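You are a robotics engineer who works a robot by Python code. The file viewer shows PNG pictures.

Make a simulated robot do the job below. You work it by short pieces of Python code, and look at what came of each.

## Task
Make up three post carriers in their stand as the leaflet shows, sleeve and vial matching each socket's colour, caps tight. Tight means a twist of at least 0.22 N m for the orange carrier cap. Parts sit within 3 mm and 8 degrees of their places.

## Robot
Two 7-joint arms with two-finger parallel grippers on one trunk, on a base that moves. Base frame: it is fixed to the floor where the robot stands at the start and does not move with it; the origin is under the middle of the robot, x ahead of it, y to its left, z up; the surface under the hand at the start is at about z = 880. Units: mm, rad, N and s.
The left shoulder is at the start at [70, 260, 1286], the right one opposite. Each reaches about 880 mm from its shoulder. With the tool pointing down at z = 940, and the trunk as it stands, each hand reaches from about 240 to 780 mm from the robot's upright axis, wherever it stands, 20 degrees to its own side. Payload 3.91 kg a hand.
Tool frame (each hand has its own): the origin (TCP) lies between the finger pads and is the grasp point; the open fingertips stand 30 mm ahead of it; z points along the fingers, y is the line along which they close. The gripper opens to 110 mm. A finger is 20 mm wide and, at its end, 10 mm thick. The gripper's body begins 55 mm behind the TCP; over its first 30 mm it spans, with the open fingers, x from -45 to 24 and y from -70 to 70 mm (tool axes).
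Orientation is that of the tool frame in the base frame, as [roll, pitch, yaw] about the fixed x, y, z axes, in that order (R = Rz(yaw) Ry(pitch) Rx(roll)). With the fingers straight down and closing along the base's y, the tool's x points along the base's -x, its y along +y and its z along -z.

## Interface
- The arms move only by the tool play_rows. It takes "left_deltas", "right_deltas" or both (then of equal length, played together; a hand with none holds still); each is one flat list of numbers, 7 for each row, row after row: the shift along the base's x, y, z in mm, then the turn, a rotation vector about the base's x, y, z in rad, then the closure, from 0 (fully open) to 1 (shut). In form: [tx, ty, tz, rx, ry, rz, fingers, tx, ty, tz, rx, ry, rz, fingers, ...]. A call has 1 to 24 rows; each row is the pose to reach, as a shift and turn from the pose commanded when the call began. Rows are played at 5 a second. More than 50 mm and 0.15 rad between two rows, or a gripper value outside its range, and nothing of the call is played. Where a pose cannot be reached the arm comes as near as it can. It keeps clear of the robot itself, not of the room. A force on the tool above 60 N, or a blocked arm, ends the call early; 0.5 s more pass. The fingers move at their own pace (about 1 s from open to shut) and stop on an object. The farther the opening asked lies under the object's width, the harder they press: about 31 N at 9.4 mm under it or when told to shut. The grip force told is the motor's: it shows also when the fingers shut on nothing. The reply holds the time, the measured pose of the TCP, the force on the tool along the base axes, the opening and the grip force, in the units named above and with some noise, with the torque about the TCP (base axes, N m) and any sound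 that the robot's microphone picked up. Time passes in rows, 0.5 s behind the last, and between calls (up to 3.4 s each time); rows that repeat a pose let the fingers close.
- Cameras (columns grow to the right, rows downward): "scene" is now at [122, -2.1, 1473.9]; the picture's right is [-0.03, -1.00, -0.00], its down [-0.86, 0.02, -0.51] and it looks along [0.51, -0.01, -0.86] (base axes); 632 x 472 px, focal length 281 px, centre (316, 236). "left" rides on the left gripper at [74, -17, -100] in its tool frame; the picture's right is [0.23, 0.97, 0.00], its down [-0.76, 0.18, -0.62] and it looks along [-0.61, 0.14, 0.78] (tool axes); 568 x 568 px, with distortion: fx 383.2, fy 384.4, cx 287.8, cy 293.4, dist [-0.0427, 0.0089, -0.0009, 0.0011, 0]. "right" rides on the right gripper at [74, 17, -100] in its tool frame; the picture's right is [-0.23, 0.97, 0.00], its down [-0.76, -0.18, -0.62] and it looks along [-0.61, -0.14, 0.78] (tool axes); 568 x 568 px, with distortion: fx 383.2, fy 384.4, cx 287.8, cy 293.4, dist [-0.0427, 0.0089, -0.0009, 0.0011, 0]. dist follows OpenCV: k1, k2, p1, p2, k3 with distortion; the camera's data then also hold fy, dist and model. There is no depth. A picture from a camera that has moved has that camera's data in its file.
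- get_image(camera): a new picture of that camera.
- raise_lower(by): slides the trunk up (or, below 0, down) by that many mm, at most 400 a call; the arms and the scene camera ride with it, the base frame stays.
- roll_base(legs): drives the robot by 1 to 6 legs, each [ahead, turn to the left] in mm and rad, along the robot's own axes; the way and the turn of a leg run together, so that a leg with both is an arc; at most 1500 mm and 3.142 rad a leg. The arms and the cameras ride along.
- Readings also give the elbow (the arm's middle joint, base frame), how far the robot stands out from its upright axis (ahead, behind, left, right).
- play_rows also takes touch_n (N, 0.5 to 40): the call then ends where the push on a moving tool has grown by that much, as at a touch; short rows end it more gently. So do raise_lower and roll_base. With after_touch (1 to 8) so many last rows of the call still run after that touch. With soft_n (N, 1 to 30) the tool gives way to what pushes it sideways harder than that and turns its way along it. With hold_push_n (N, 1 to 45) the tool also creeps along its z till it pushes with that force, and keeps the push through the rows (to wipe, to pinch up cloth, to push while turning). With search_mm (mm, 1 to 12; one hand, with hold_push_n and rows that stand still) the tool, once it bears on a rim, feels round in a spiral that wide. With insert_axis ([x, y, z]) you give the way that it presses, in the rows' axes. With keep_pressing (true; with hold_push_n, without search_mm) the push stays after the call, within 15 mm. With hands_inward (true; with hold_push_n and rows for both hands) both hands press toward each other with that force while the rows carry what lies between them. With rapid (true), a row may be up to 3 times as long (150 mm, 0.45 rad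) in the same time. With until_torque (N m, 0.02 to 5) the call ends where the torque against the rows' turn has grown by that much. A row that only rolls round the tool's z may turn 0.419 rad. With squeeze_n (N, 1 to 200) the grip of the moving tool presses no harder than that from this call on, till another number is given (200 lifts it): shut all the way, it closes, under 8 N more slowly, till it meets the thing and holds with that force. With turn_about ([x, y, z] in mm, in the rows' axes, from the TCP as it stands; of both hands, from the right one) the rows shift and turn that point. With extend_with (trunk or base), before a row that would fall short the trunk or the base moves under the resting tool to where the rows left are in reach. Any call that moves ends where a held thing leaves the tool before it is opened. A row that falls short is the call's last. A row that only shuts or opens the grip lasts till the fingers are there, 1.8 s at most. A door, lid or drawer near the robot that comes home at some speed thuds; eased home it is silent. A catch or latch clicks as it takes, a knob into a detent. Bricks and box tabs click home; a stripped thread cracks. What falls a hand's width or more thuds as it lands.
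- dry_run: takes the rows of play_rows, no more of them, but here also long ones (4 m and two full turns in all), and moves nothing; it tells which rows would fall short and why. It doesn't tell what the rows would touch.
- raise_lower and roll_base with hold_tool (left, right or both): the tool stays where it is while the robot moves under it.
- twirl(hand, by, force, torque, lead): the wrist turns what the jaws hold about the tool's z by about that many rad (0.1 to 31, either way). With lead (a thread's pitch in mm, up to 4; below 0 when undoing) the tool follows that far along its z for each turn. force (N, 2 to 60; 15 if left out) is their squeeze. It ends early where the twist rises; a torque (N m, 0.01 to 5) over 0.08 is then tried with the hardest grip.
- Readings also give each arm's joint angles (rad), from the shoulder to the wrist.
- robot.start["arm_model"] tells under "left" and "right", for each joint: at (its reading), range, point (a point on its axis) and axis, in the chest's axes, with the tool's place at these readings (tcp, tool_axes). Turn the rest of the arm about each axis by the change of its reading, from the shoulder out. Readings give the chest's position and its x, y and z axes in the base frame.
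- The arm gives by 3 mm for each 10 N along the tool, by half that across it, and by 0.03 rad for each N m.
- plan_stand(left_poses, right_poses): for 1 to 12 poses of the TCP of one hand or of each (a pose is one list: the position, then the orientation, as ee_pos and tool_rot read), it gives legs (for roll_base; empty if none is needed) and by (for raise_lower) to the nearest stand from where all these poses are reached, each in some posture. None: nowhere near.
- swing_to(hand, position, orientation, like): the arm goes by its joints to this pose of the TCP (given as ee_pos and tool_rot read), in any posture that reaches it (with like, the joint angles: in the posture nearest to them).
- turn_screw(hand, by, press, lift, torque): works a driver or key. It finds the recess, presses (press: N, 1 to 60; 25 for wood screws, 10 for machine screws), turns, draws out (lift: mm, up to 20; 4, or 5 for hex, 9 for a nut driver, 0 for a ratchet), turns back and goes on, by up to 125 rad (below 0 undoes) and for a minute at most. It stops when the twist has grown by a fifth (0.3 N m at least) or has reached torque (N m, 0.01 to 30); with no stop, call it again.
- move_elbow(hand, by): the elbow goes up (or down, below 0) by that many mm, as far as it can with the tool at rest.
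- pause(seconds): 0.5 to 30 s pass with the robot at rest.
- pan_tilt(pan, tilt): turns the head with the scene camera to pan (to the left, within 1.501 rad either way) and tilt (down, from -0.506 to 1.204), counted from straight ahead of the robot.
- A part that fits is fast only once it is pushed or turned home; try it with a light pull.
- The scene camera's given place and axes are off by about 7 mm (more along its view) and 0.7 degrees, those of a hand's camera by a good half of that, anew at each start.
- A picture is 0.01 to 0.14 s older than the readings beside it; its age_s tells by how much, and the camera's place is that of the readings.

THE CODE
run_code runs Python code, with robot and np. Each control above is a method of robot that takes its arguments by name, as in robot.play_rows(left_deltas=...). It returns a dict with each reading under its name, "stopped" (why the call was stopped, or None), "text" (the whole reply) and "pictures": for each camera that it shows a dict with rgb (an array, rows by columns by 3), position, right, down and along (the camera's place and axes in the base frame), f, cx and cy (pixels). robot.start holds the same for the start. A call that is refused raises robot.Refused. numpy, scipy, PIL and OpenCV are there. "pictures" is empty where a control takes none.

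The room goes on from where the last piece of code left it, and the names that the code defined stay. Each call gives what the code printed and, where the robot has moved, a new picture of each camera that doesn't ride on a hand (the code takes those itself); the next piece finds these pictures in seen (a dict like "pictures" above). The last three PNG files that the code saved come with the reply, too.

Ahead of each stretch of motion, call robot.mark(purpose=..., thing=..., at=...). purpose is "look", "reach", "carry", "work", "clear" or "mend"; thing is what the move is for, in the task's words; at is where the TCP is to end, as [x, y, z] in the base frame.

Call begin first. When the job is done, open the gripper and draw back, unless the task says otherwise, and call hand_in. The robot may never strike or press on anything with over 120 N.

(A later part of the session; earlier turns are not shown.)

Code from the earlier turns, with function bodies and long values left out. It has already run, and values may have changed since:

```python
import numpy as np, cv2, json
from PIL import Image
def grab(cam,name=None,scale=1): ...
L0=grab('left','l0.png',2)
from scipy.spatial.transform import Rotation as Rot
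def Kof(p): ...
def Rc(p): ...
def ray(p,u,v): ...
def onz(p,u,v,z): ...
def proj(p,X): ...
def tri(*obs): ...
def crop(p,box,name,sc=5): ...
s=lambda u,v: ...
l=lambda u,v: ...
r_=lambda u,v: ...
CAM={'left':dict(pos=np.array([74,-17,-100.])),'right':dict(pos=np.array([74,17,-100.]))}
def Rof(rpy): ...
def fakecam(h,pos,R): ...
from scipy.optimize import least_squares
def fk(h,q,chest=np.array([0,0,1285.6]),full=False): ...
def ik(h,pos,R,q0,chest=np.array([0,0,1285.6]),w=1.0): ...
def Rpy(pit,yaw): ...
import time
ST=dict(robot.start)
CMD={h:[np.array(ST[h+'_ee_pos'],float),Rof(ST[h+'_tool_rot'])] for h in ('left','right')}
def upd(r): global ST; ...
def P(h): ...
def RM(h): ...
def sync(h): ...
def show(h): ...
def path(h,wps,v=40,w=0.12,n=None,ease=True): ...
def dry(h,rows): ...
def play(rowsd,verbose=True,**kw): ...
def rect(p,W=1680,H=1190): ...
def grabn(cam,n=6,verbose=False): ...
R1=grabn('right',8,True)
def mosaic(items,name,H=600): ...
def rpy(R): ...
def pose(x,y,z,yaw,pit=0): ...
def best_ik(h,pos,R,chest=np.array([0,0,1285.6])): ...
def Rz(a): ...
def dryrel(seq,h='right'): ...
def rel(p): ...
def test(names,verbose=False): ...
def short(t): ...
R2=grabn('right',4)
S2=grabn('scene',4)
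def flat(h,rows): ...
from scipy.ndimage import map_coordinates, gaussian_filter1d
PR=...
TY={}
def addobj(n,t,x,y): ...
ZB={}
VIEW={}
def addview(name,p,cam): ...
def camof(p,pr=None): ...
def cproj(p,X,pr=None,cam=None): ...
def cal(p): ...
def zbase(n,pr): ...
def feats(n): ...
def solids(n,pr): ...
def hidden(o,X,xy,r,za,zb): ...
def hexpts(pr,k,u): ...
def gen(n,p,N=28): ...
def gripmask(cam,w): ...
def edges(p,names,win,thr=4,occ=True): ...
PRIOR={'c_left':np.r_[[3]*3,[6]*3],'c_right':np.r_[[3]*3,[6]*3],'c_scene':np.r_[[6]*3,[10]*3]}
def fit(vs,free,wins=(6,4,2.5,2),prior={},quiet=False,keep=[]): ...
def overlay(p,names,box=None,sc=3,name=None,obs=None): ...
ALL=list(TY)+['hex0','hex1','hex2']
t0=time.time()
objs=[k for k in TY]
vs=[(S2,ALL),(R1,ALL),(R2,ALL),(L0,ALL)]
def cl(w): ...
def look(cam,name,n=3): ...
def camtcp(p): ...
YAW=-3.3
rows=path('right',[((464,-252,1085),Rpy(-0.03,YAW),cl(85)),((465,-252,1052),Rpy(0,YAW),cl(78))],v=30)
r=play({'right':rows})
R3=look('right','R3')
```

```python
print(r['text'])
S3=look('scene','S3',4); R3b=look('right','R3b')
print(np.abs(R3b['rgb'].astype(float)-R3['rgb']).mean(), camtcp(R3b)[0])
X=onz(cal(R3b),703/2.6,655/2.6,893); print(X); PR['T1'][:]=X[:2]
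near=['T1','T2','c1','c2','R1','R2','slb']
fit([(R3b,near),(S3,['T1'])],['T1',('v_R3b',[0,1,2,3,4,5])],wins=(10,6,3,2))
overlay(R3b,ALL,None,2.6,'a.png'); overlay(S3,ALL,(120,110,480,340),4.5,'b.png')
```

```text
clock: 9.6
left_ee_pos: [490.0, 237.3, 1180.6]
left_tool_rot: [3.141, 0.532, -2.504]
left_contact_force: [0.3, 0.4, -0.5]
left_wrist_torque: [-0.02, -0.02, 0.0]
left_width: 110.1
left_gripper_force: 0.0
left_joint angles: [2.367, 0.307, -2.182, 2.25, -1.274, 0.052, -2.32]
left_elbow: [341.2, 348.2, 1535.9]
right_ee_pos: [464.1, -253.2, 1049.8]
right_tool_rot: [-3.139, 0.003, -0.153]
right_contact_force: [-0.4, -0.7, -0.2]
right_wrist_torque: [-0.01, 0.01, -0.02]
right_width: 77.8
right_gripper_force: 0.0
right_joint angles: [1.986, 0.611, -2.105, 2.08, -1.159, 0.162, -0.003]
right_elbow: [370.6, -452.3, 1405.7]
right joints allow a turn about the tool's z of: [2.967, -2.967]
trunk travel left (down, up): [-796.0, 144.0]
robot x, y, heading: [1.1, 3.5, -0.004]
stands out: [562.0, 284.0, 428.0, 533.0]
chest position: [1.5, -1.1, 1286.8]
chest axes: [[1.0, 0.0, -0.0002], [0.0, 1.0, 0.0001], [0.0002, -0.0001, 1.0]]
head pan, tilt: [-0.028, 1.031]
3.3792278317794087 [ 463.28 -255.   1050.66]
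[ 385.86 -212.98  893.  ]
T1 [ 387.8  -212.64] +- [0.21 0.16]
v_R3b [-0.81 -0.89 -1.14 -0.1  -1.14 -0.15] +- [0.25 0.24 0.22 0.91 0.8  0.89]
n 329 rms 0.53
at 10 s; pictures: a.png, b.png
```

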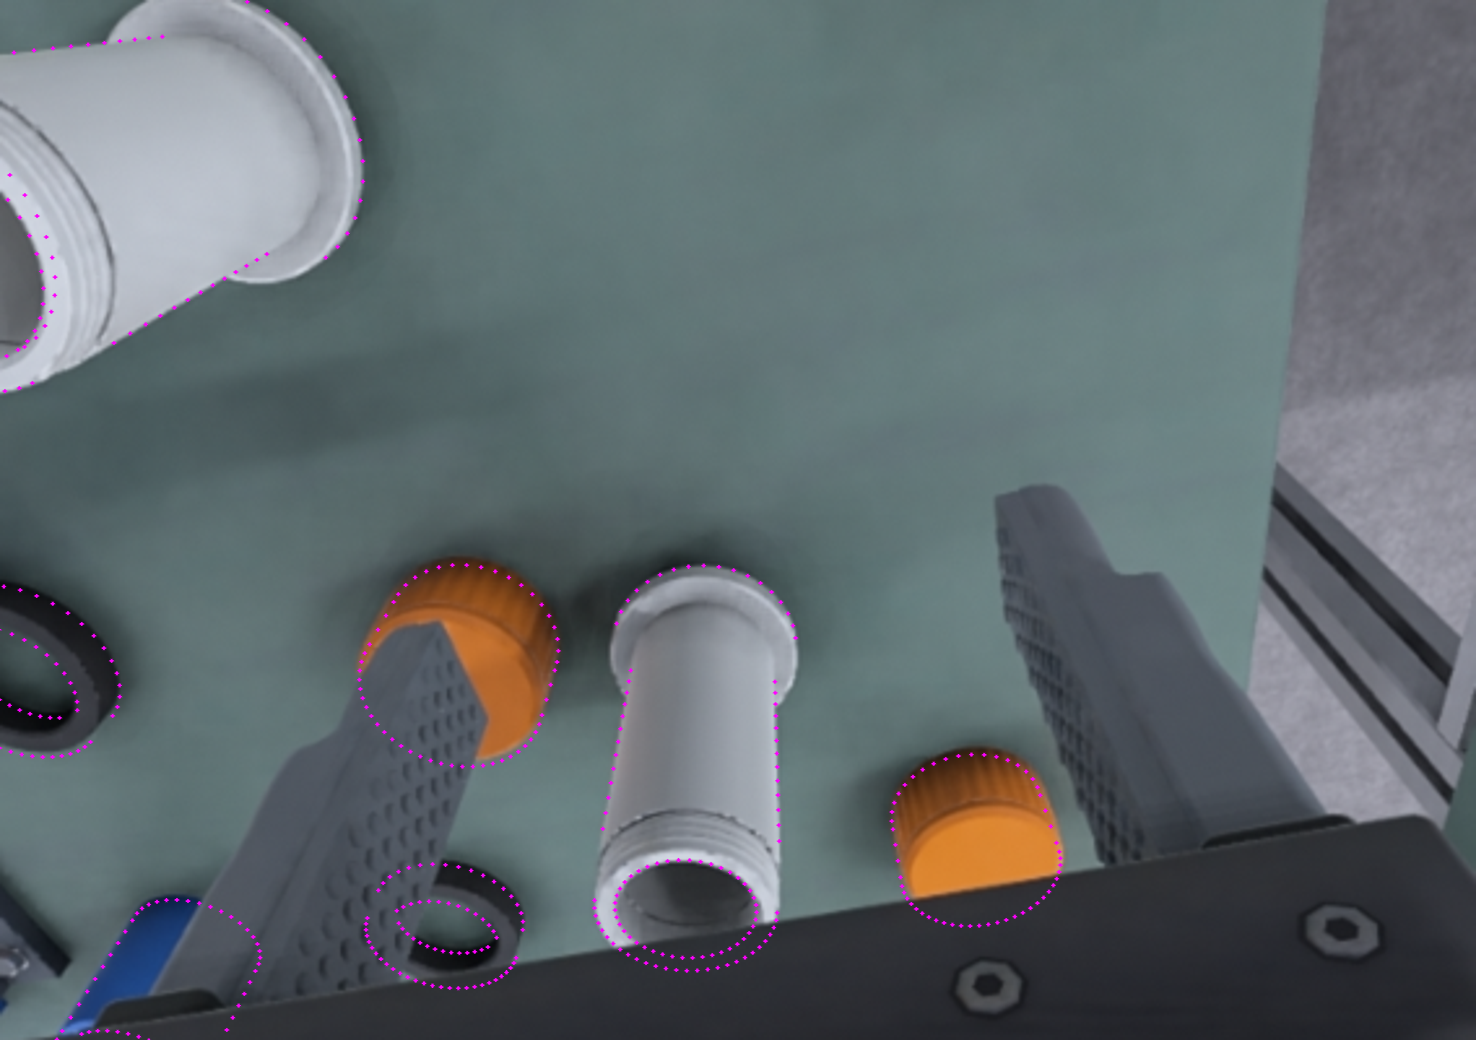

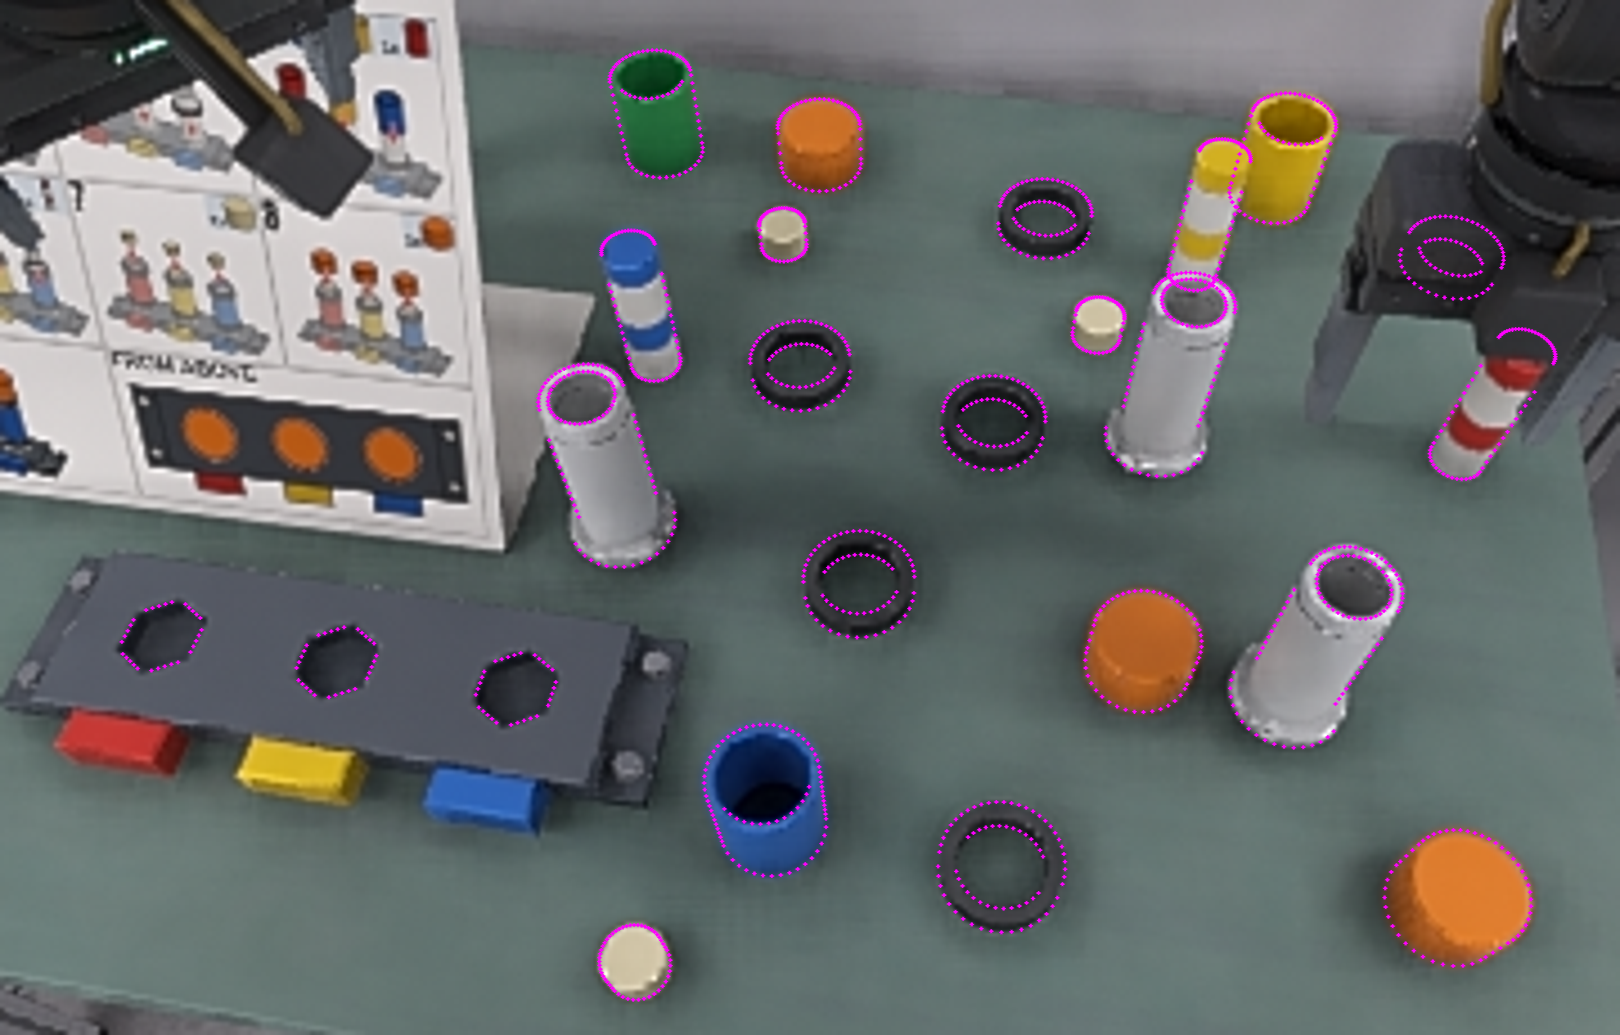

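```python
VP=np.r_[[1.0]*3,[1.3]*3]
def fit(vs,free,wins=(6,4,2.5,2),prior={},quiet=False,keep=[],its=3):
    fr=[(f,list(range(len(PR[f])))) if isinstance(f,str) else f for f in free]
    start={k:PR[k].copy() for k,_ in fr}; col={}; i=0
    for k,ix in fr: col[k]=(i,ix); i+=len(ix)
    NP=i
    for win in wins:
        obs=sum([edges(p,names,win) for p,names in vs],[])+list(keep)
        for it in range(its):
            A=np.zeros((NP,NP)); b=np.zeros(NP); cams={}; rr=[]
            for p,n,F,ok,uv,nn in obs:
                if p['name'] not in cams:
                    lst=[camof(p)]
                    for j in range(6):
                        pr=dict(PR); v=PR['c_'+p['cam']].copy(); v[j]+=.05; pr['c_'+p['cam']]=v; lst.append(camof(p,pr))
                    cams[p['name']]=lst
                cs=cams[p['name']]; X=F(PR)[ok]; rf=lambda X,c:((cproj(p,X,cam=c)-uv)*nn).sum(1)
                r0=rf(X,cs[0]); J=np.zeros((len(r0),NP))
                ck=[k for k in ('c_'+p['cam'],'v_'+p['name']) if k in col]
                if ck:
                    Jc=np.stack([(rf(X,cs[j+1])-r0)/.05 for j in range(6)],1)
                    for k in ck: i,ix=col[k]; J[:,i:i+len(ix)]=Jc[:,ix]
                for k in (['stand'] if n.startswith('hex') else [n,TY.get(n,TYO.get(n)),'z0']):
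                    if k not in col: continue
                    i,ix=col[k]
                    for a,j in enumerate(ix):
                        pr=dict(PR); v=PR[k].copy(); h=1e-3; v[j]+=h; pr[k]=v; J[:,i+a]=(rf(F(pr)[ok],cs[0])-r0)/h
                s_=max(.4,win/6); w=1/(1+(r0/s_)**2)/(.8**2)*(0.5 if p['cam']=='scene' else 1)
                A+=J.T@(J*w[:,None]); b+=J.T@(w*r0); rr.append(r0)
            for k,ix in fr:
                i,_=col[k]; sl=np.arange(i,i+len(ix))
                if k in prior: sg=np.broadcast_to(prior[k],PR[k].shape); e=PR[k]-start[k]
                elif k in PRIOR: sg=PRIOR[k]; e=PR[k]
                elif k.startswith('v_'): sg=VP; e=PR[k]
                else: sg=np.full(len(PR[k]),15.); e=PR[k]-start[k]
                A[sl,sl]+=1/sg[ix]**2; b[sl]+=e[ix]/sg[ix]**2
            dx=-np.linalg.solve(A,b)
            for k,ix in fr: i,_=col[k]; v=PR[k].copy(); v[ix]+=dx[i:i+len(ix)]; PR[k]=v
    sd=np.sqrt(np.diag(np.linalg.inv(A))); rr=np.concatenate(rr) if rr else np.zeros(1)
    if quiet is not True:
        for k,ix in fr:
            if quiet and k not in quiet: continue
            i,_=col[k]; print(k,PR[k],'+-',sd[i:i+len(ix)])
        print('n',len(rr),'median',np.median(abs(rr)).round(2),'inl',(abs(rr)<1).mean().round(2))
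    return obs
TYO={}
def toolpose(p):
    """tool pose in the fitted world, from the view"""
    h=p['cam']; v=PR['v_'+p['name']]; R0_=p['R0']; o=p['position']+R0_@v[:3]; R=R0_@Rot.from_rotvec(v[3:]*1e-3).as_matrix()@CAM[h]['R'].T
    return o-R@np.array([74.3,17 if h=='right' else -17,-100.2]),R
# nominal camera axes in the tool frame, made symmetric
a_=np.array([-0.607,0.140,0.782]); a_/=np.linalg.norm(a_); r__=np.array([0.225,0.974,0]); r__-=a_*(a_@r__); r__/=np.linalg.norm(r__)
CAM['left']['R']=np.stack([r__,np.cross(a_,r__),a_],1); CAM['left']['pos']=np.array([74.3,-17,-100.2])
a2=a_*[1,-1,1]; r2=r__*[-1,1,-1]; CAM['right']['R']=np.stack([r2,np.cross(a2,r2),a2],1); CAM['right']['pos']=np.array([74.3,17,-100.2])
addobj('T1o','tube',467,-252.4)
old=[n for n in ALL if n!='T1']+['T1o']
for p in (S2,R1,R2,L0): p['objs']=[n for n in old if n in TY]
for p in (S3,R3b): p['objs']=[n for n in ALL if n in TY]
t0=time.time()
vs=[(S2,old),(R1,old),(R2,old),(L0,old),(R3b,ALL),(S3,[n for n in ALL if n not in('R6','vr')])]
DIMS=['z0','ring','sleeve','cap','plug',('vial',[0,1,2]),('tube',[0,1,2,3,4,5])]
obs=fit(vs,list(TY)+DIMS+['stand','c_left','c_right','c_scene','v_R1','v_R2','v_R3b','v_S3'],wins=(8,6,4,3,2),prior={'z0':1.5})
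print(time.time()-t0); print(toolpose(R3b)[0],toolpose(R3b)[1][:,2]*1000)
KEEP=obs
overlay(R3b,ALL,None,2.6,'a.png'); overlay(R2,old,None,2.6,'c.png')
```

```text
T1 [ 387.3  -212.45] +- [0.67 0.65]
T2 [ 551.18 -168.45] +- [0.92 0.83]
T3 [499.99 130.97] +- [1.3  1.48]
R1 [305.02 -62.86] +- [0.82 0.86]
R2 [462.48   2.43] +- [0.94 1.04]
R3 [569.19 -77.04] +- [1.07 1.  ]
R4 [615.74  35.7 ] +- [1.38 1.34]
R5 [ 734.7 -121.8] +- [1.72 1.41]
R6 [ 692.03 -376.06] +- [1.61 1.55]
slb [330.8   46.24] +- [1.   1.15]
sly [ 757.55 -273.75] +- [1.85 1.5 ]
slg [813.65 131.21] +- [2.35 2.04]
vb [626.08 124.21] +- [1.63 1.62]
vy [ 689.16 -212.25] +- [1.52 1.23]
vr [ 540.15 -342.58] +- [1.08 1.06]
p1 [263.49 106.69] +- [1.23 1.4 ]
p2 [722.08  47.9 ] +- [1.88 1.63]
p3 [ 639.42 -145.59] +- [1.31 1.08]
c1 [ 412.79 -142.19] +- [0.67 0.68]
c2 [ 281.79 -270.04] +- [0.79 0.77]
c3 [798.48  24.02] +- [2.14 1.75]
T1o [ 465.45 -252.5 ] +- [0.72 0.71]
z0 [878.52] +- [1.32]
ring [29.66 29.38 12.5 ] +- [0.14 0.17 0.29]
sleeve [25.91 21.66 60.37] +- [0.13 0.18 0.4 ]
cap [27.11 30.28] +- [0.13 0.36]
plug [14.62 17.8 ] +- [0.13 0.45]
vial [14.9  93.38 14.65 14.  ] +- [0.18 0.72 0.35]
tube [ 21.1   15.77 122.46  20.37  27.93  13.42  12.  ] +- [0.1  0.09 0.55 0.12 0.22 0.58]
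stand [412.69 266.28 903.84   1.39  94.19  21.53] +- [2.4  2.74 4.15 0.   0.96 0.24]
c_left [-0.28  1.31 -0.59  5.13  8.97  3.32] +- [1.39 1.32 1.54 1.57 2.24 2.55]
c_right [ 4.41 -0.01 -2.04 -0.03 -2.57  1.92] +- [0.78 1.03 1.37 1.24 2.25 2.34]
c_scene [ 6.14  5.85 -0.84  4.2  -9.17  0.77] +- [1.61 1.37 2.29 1.61 2.23 2.69]
v_R1 [ 0.34 -0.6   0.52  0.28 -2.1   1.52] +- [0.96 0.83 0.81 1.12 1.06 0.94]
v_R2 [ 0.4  -0.19 -0.78 -0.59  2.77 -2.46] +- [0.73 0.7  0.69 1.07 1.   0.96]
v_R3b [-0.25  0.78  0.03  0.31 -0.79  1.03] +- [0.73 0.76 0.66 1.05 1.   0.94]
v_S3 [ 0.02  0.05  0.03 -0.   -0.09 -0.24] +- [0.61 0.59 0.46 0.83 0.86 0.67]
n 4929 median 0.14 inl 0.93
19.822354078292847
[ 462.92 -254.38 1051.08] [  -3.28    2.8  -999.99]
at 10 s; pictures: a.png, c.png
```

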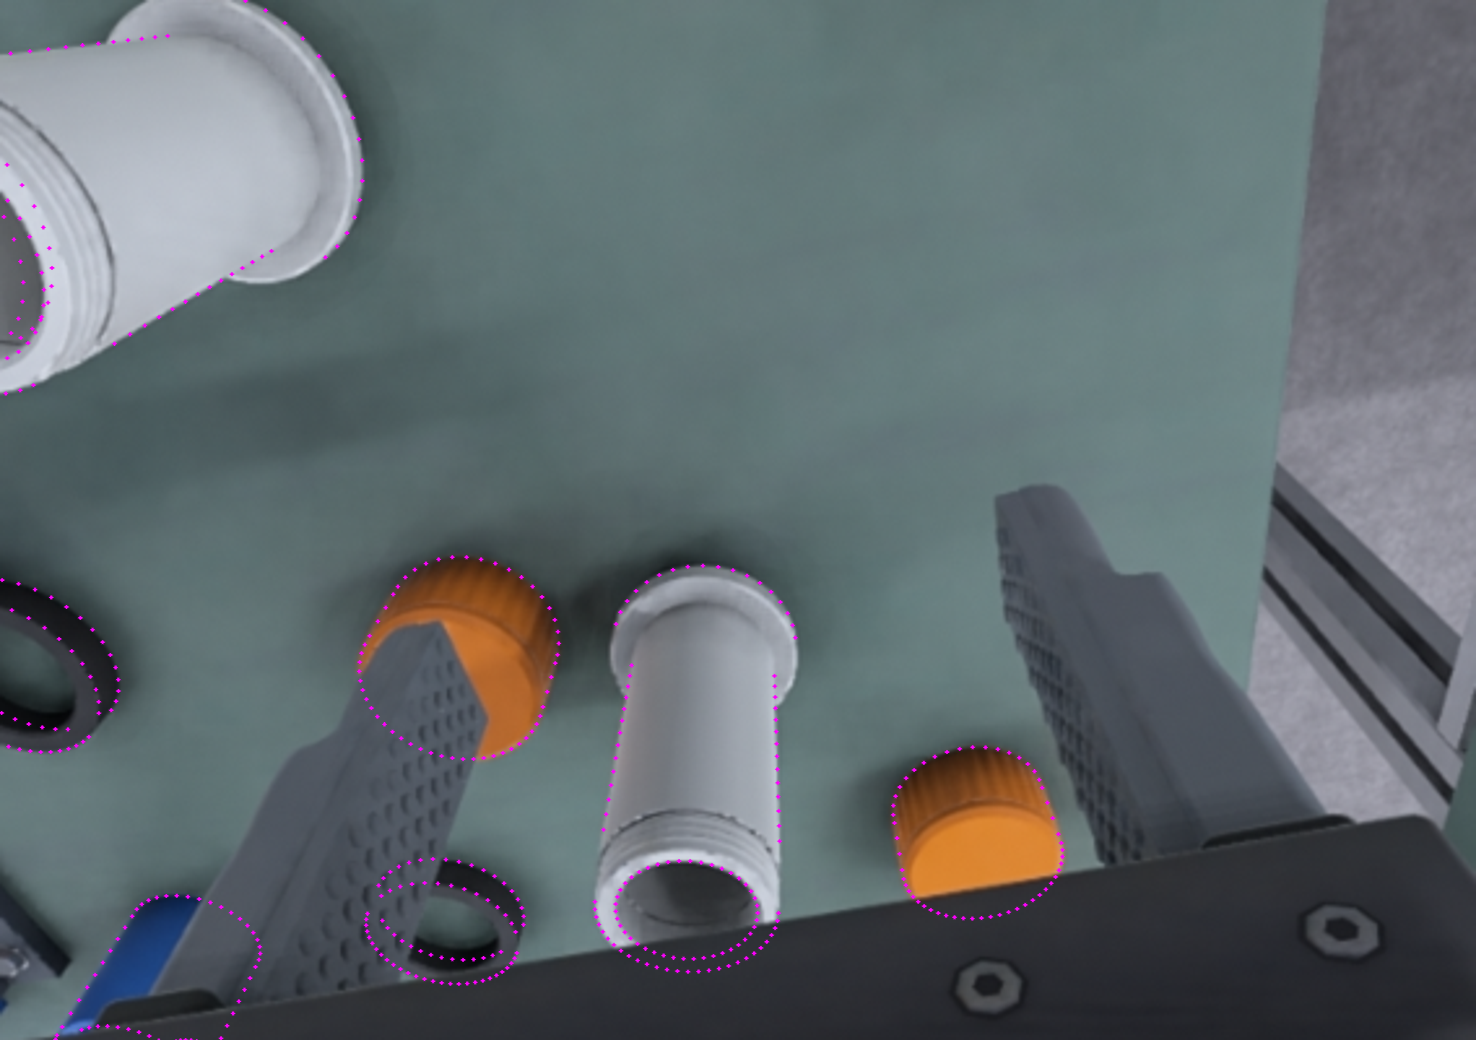

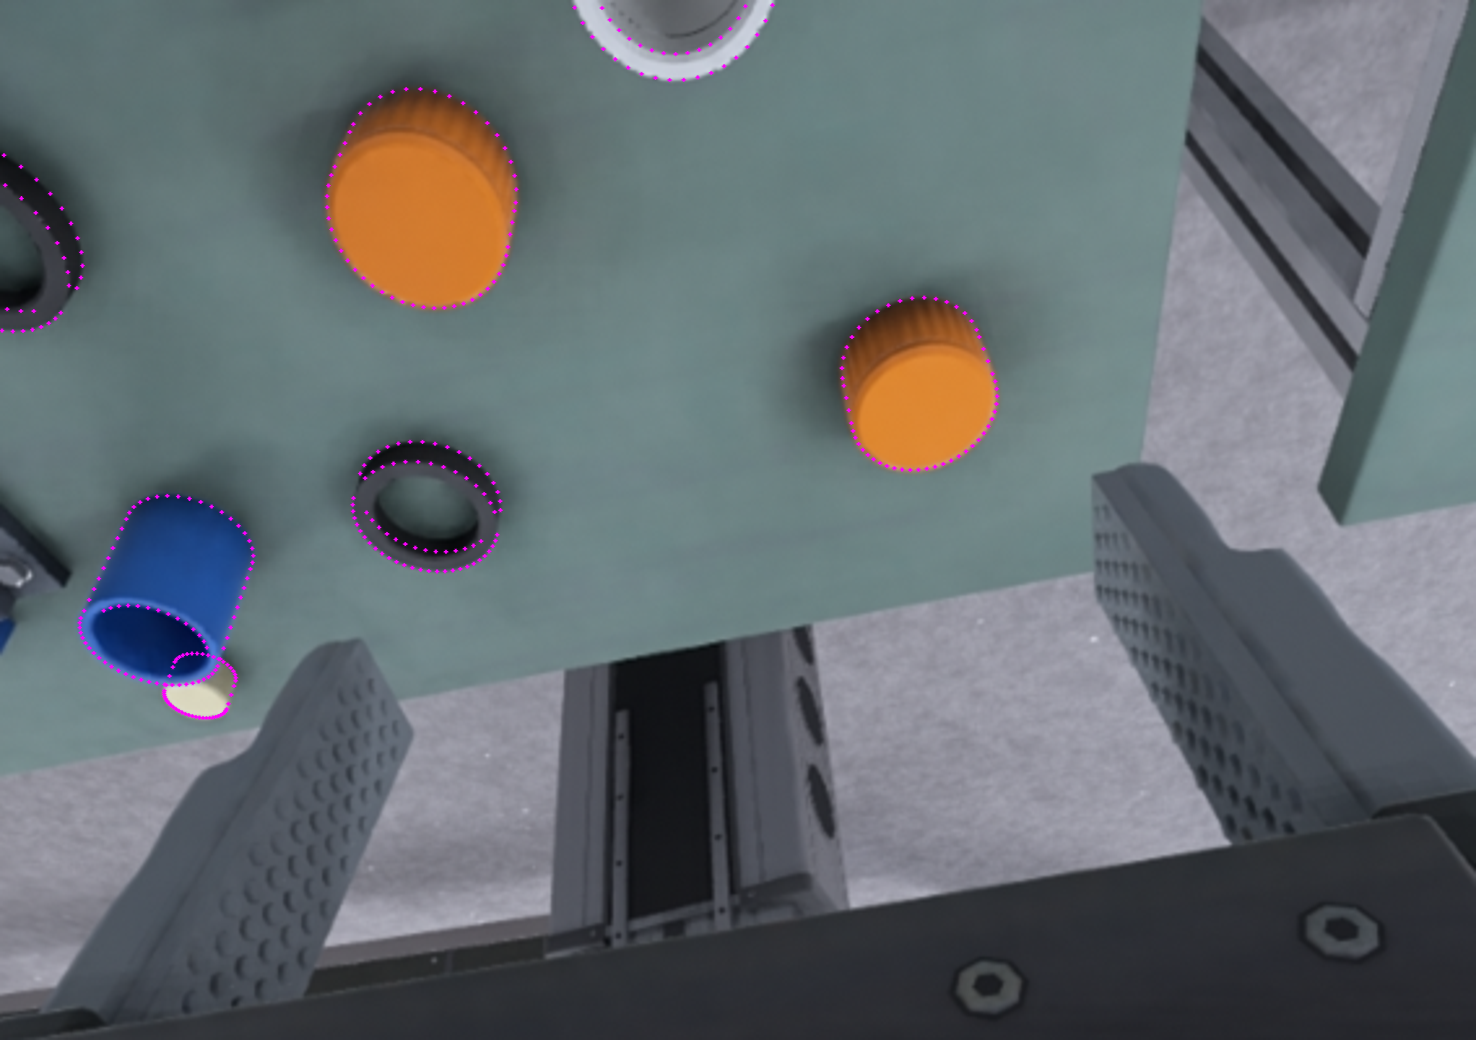

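```python
PR['ring'][1]=22; PR['tube'][6]=17.5
KEEP=fit(vs,list(TY)+DIMS+['stand','c_left','c_right','c_scene','v_R1','v_R2','v_R3b','v_S3'],wins=(2.5,2),prior={'z0':1.5},quiet=['ring','tube','c_right','z0'])
TYO['T1o']=TY.pop('T1o')
off=CMD['right'][0]-toolpose(R3b)[0]; print(off)
tg=np.r_[PR['T1'],1040]+off*.5
robot.mark(purpose='reach',thing='first carrier tube',at=[*PR['T1'].round(),985])
rows=path('right',[(tg,Rpy(0,YAW),cl(70))],v=30)
r=play({'right':rows})
R4=look('right','R4'); 
fit([(R4,['T1','c1','c2','R1','R2'])],['v_R4'],wins=(8,4,2)); print(toolpose(R4)[0],camtcp(R4)[0])
overlay(R4,ALL,None,2.6,'a.png')
```

```text
z0 [878.24] +- [1.32]
ring [29.69 22.06 12.47] +- [0.14 0.14 0.28]
tube [ 21.12  15.78 122.64  20.39  27.95  13.51  17.5 ] +- [0.1  0.09 0.55 0.12 0.22 0.58]
c_right [ 4.46 -0.06 -2.19 -0.09 -2.76  2.21] +- [0.78 1.03 1.37 1.24 2.24 2.34]
n 4927 median 0.14 inl 0.95
[2.06 2.43 0.98]
right pos [ 389.9 -212.9 1039.7] cmd [ 388.35 -211.28 1040.49] yaw 2.984 z [-0.001, 0.001, -1.0] F [0.1, -0.2, 0.4] T [0.03, -0.01, -0.02] w 73.9 gf 0.0 q [1.97, 0.52, -2.06, 2.36, -1.13, 0.04, 0.35] stopped None
v_R4 [ 1.96 -0.01 -1.38  1.24 -0.5   1.03] +- [0.16 0.17 0.25 0.93 0.76 0.9 ]
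n 189 median 0.21 inl 0.96
[ 388.69 -213.35 1040.2 ] [ 388.48 -211.22 1039.23]
at 11 s; pictures: scene, a.png
```

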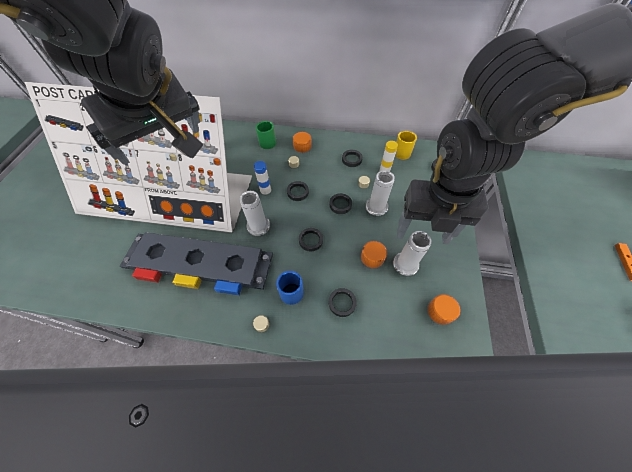

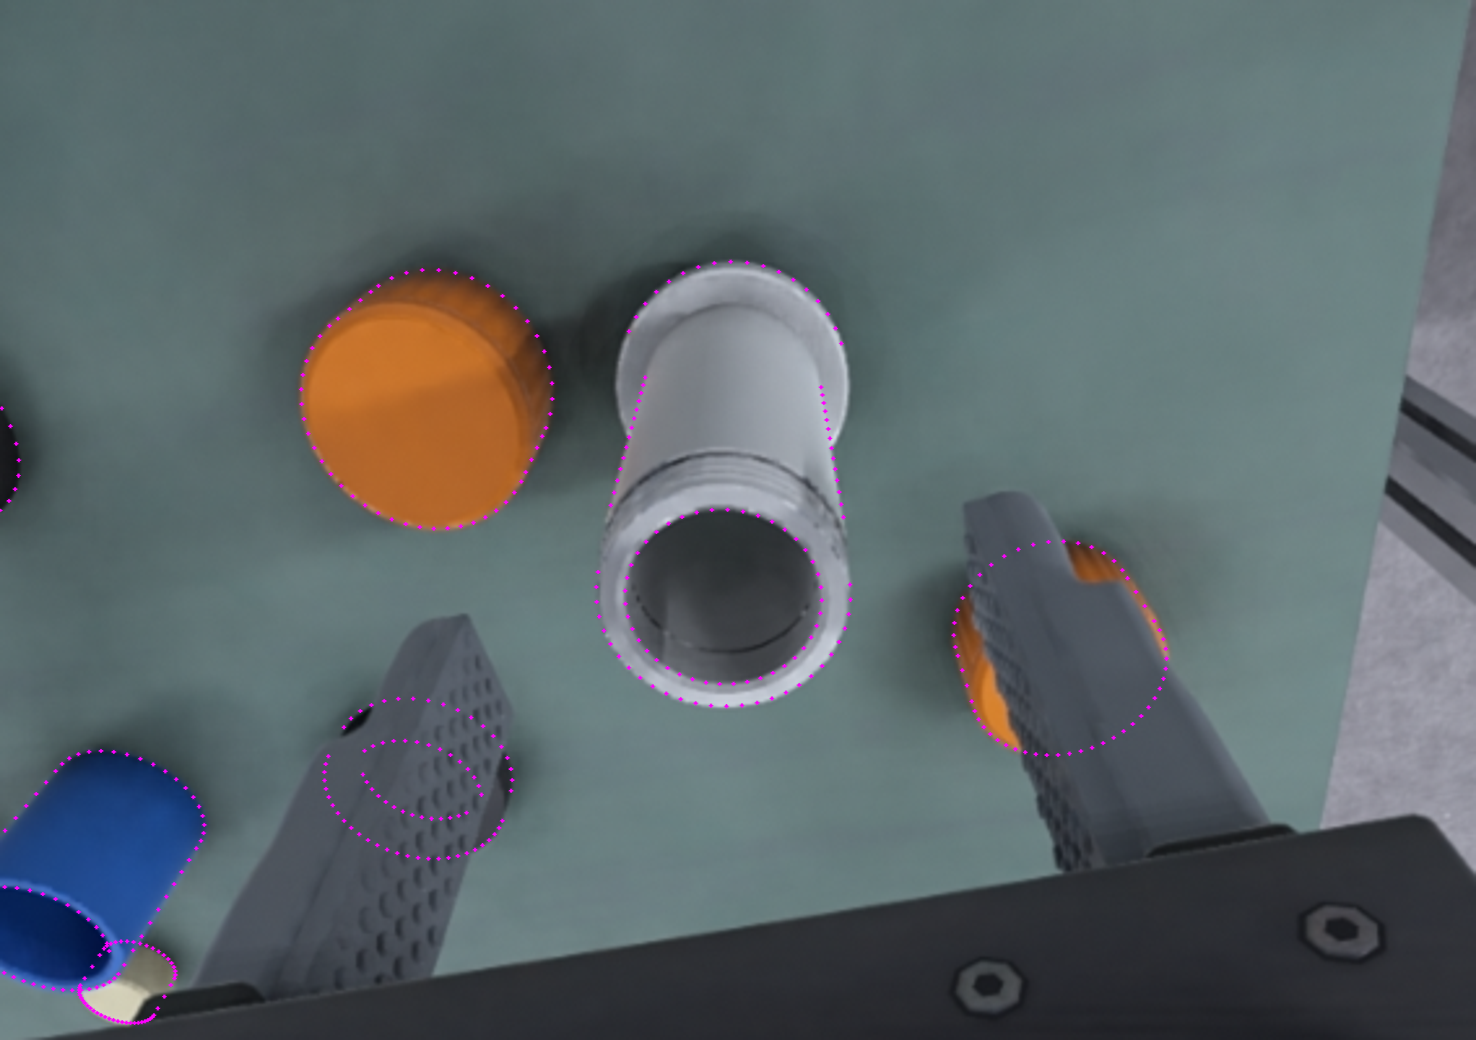

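```python
d=np.r_[PR['T1'],988]-toolpose(R4)[0]; tg=CMD['right'][0]+d; Rg=CMD['right'][1]
rows=path('right',[(tg,Rg,cl(62))],v=22)+[(tg,Rg,1.0)]
r=play({'right':rows},squeeze_n=25)
R5=look('right','R5'); 
fit([(R5,['c1','c2','R1','R2','slb'])],['v_R5'],wins=(8,4,2)); print(toolpose(R5)[0],camtcp(R5)[0])
addobj('H','tube',*PR['T1']); R5['objs']=[n for n in TY if n!='T1']
fit([(R5,['H'])],['H'],wins=(8,4,2)); tp,tR=toolpose(R5); print('in tool',tR.T@(np.r_[PR['H'],tp[2]]-tp))
overlay(R5,['H','c1','c2','R1','R2'],None,2.6,'a.png')
```

```text
right pos [ 389.1 -211.   988.4] cmd [ 386.99 -210.42  988.29] yaw 2.986 z [-0.002, -0.001, -1.0] F [0.1, 0.4, 0.2] T [0.03, -0.01, 0.01] w 41.4 gf 25.5 q [1.84, 0.5, -2.12, 2.31, -1.1, -0.09, 0.31] stopped None
v_R5 [ 0.89  0.25  0.54 -0.8  -1.21  0.78] +- [0.27 0.28 0.18 1.11 0.92 0.77]
n 111 median 0.26 inl 0.98
[ 387.5  -212.05  987.75] [ 388.34 -211.6   987.95]
H [ 387.54 -212.06] +- [0.09 0.08]
n 57 median 0.32 inl 0.95
in tool [ 0.05  0.   -0.  ]
at 14 s; pictures: scene, a.png
```

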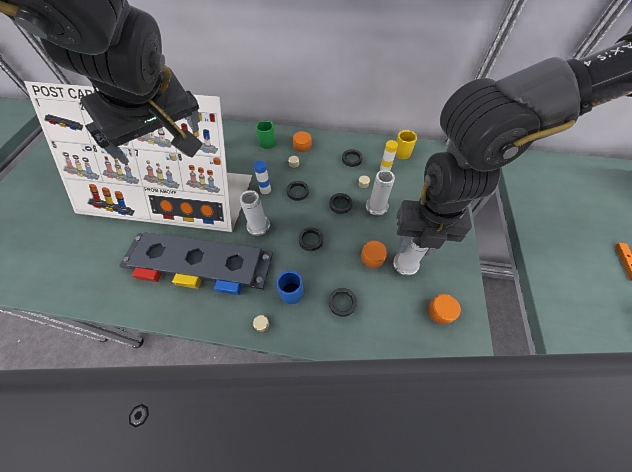

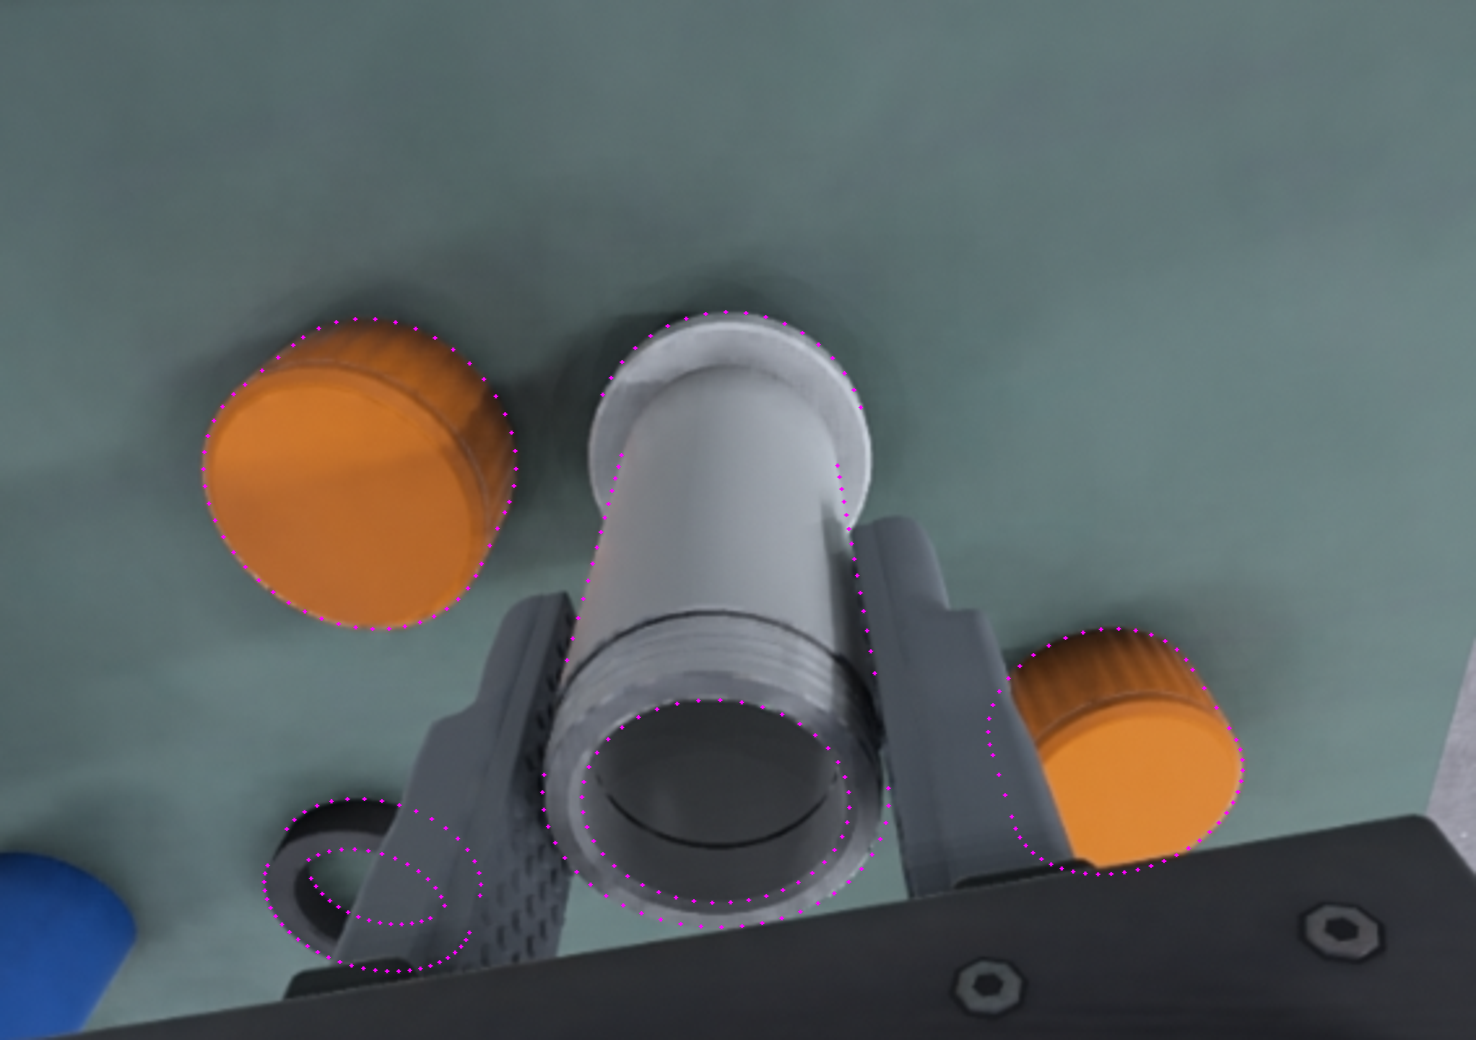

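```python
HELD=dict(t='tube',zb=109.5)
TYO['T1']=TY.pop('T1'); TY.pop('H')
robot.mark(purpose='carry',thing='first carrier tube to the red socket',at=[430,359,1004])
r=upd(robot.raise_lower(by=135)); print(r['stopped'],P('right'),P('left'),r['right_width'])
r=upd(robot.roll_base(legs=[[0,0.66]])); print(r['text'])
sync('left'); sync('right')
R6v=look('right','R6v'); L2=look('left','L2'); S4=look('scene','S4')
ALL=list(TY)+['hex0','hex1','hex2']
overlay(R6v,ALL,None,2.6,'a.png'); overlay(S4,ALL,(0,0,632,400),2.6,'b.png'); crop(L2,(0,0,568,400),'c.png',2)
```

```text
None [ 389.5 -210.2 1122. ] [ 489.3  236.6 1315.5] 41.4
clock: 18.5
left_ee_pos: [241.9, 486.2, 1315.4]
left_tool_rot: [-3.141, 0.535, -1.847]
left_contact_force: [-0.7, 0.4, 0.9]
left_wrist_torque: [-0.01, 0.0, -0.01]
left_width: 110.1
left_gripper_force: 0.0
left_joint angles: [2.381, 0.302, -2.192, 2.25, -1.262, 0.058, -2.321]
left_elbow: [55.4, 484.0, 1674.5]
right_ee_pos: [437.0, 71.2, 1124.0]
right_tool_rot: [3.14, 0.002, 0.498]
right_contact_force: [0.0, 0.0, -1.3]
right_wrist_torque: [0.01, -0.01, 0.01]
right_width: 41.4
right_gripper_force: 25.0
right_joint angles: [1.85, 0.496, -2.129, 2.313, -1.096, -0.087, 0.312]
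right_elbow: [576.4, -82.3, 1498.4]
trunk travel left (down, up): [-930.0, 10.0]
robot x, y, heading: [0.1, -3.5, 0.655]
stands out: [546.0, 284.0, 427.0, 493.0]
chest position: [0.3, 0.8, 1420.4]
chest axes: [[0.7921, 0.6104, -0.0002], [-0.6104, 0.7921, -0.0005], [-0.0001, 0.0005, 1.0]]
head pan, tilt: [-0.026, 1.031]
at 18 s; pictures: scene, a.png, b.png, c.png
```

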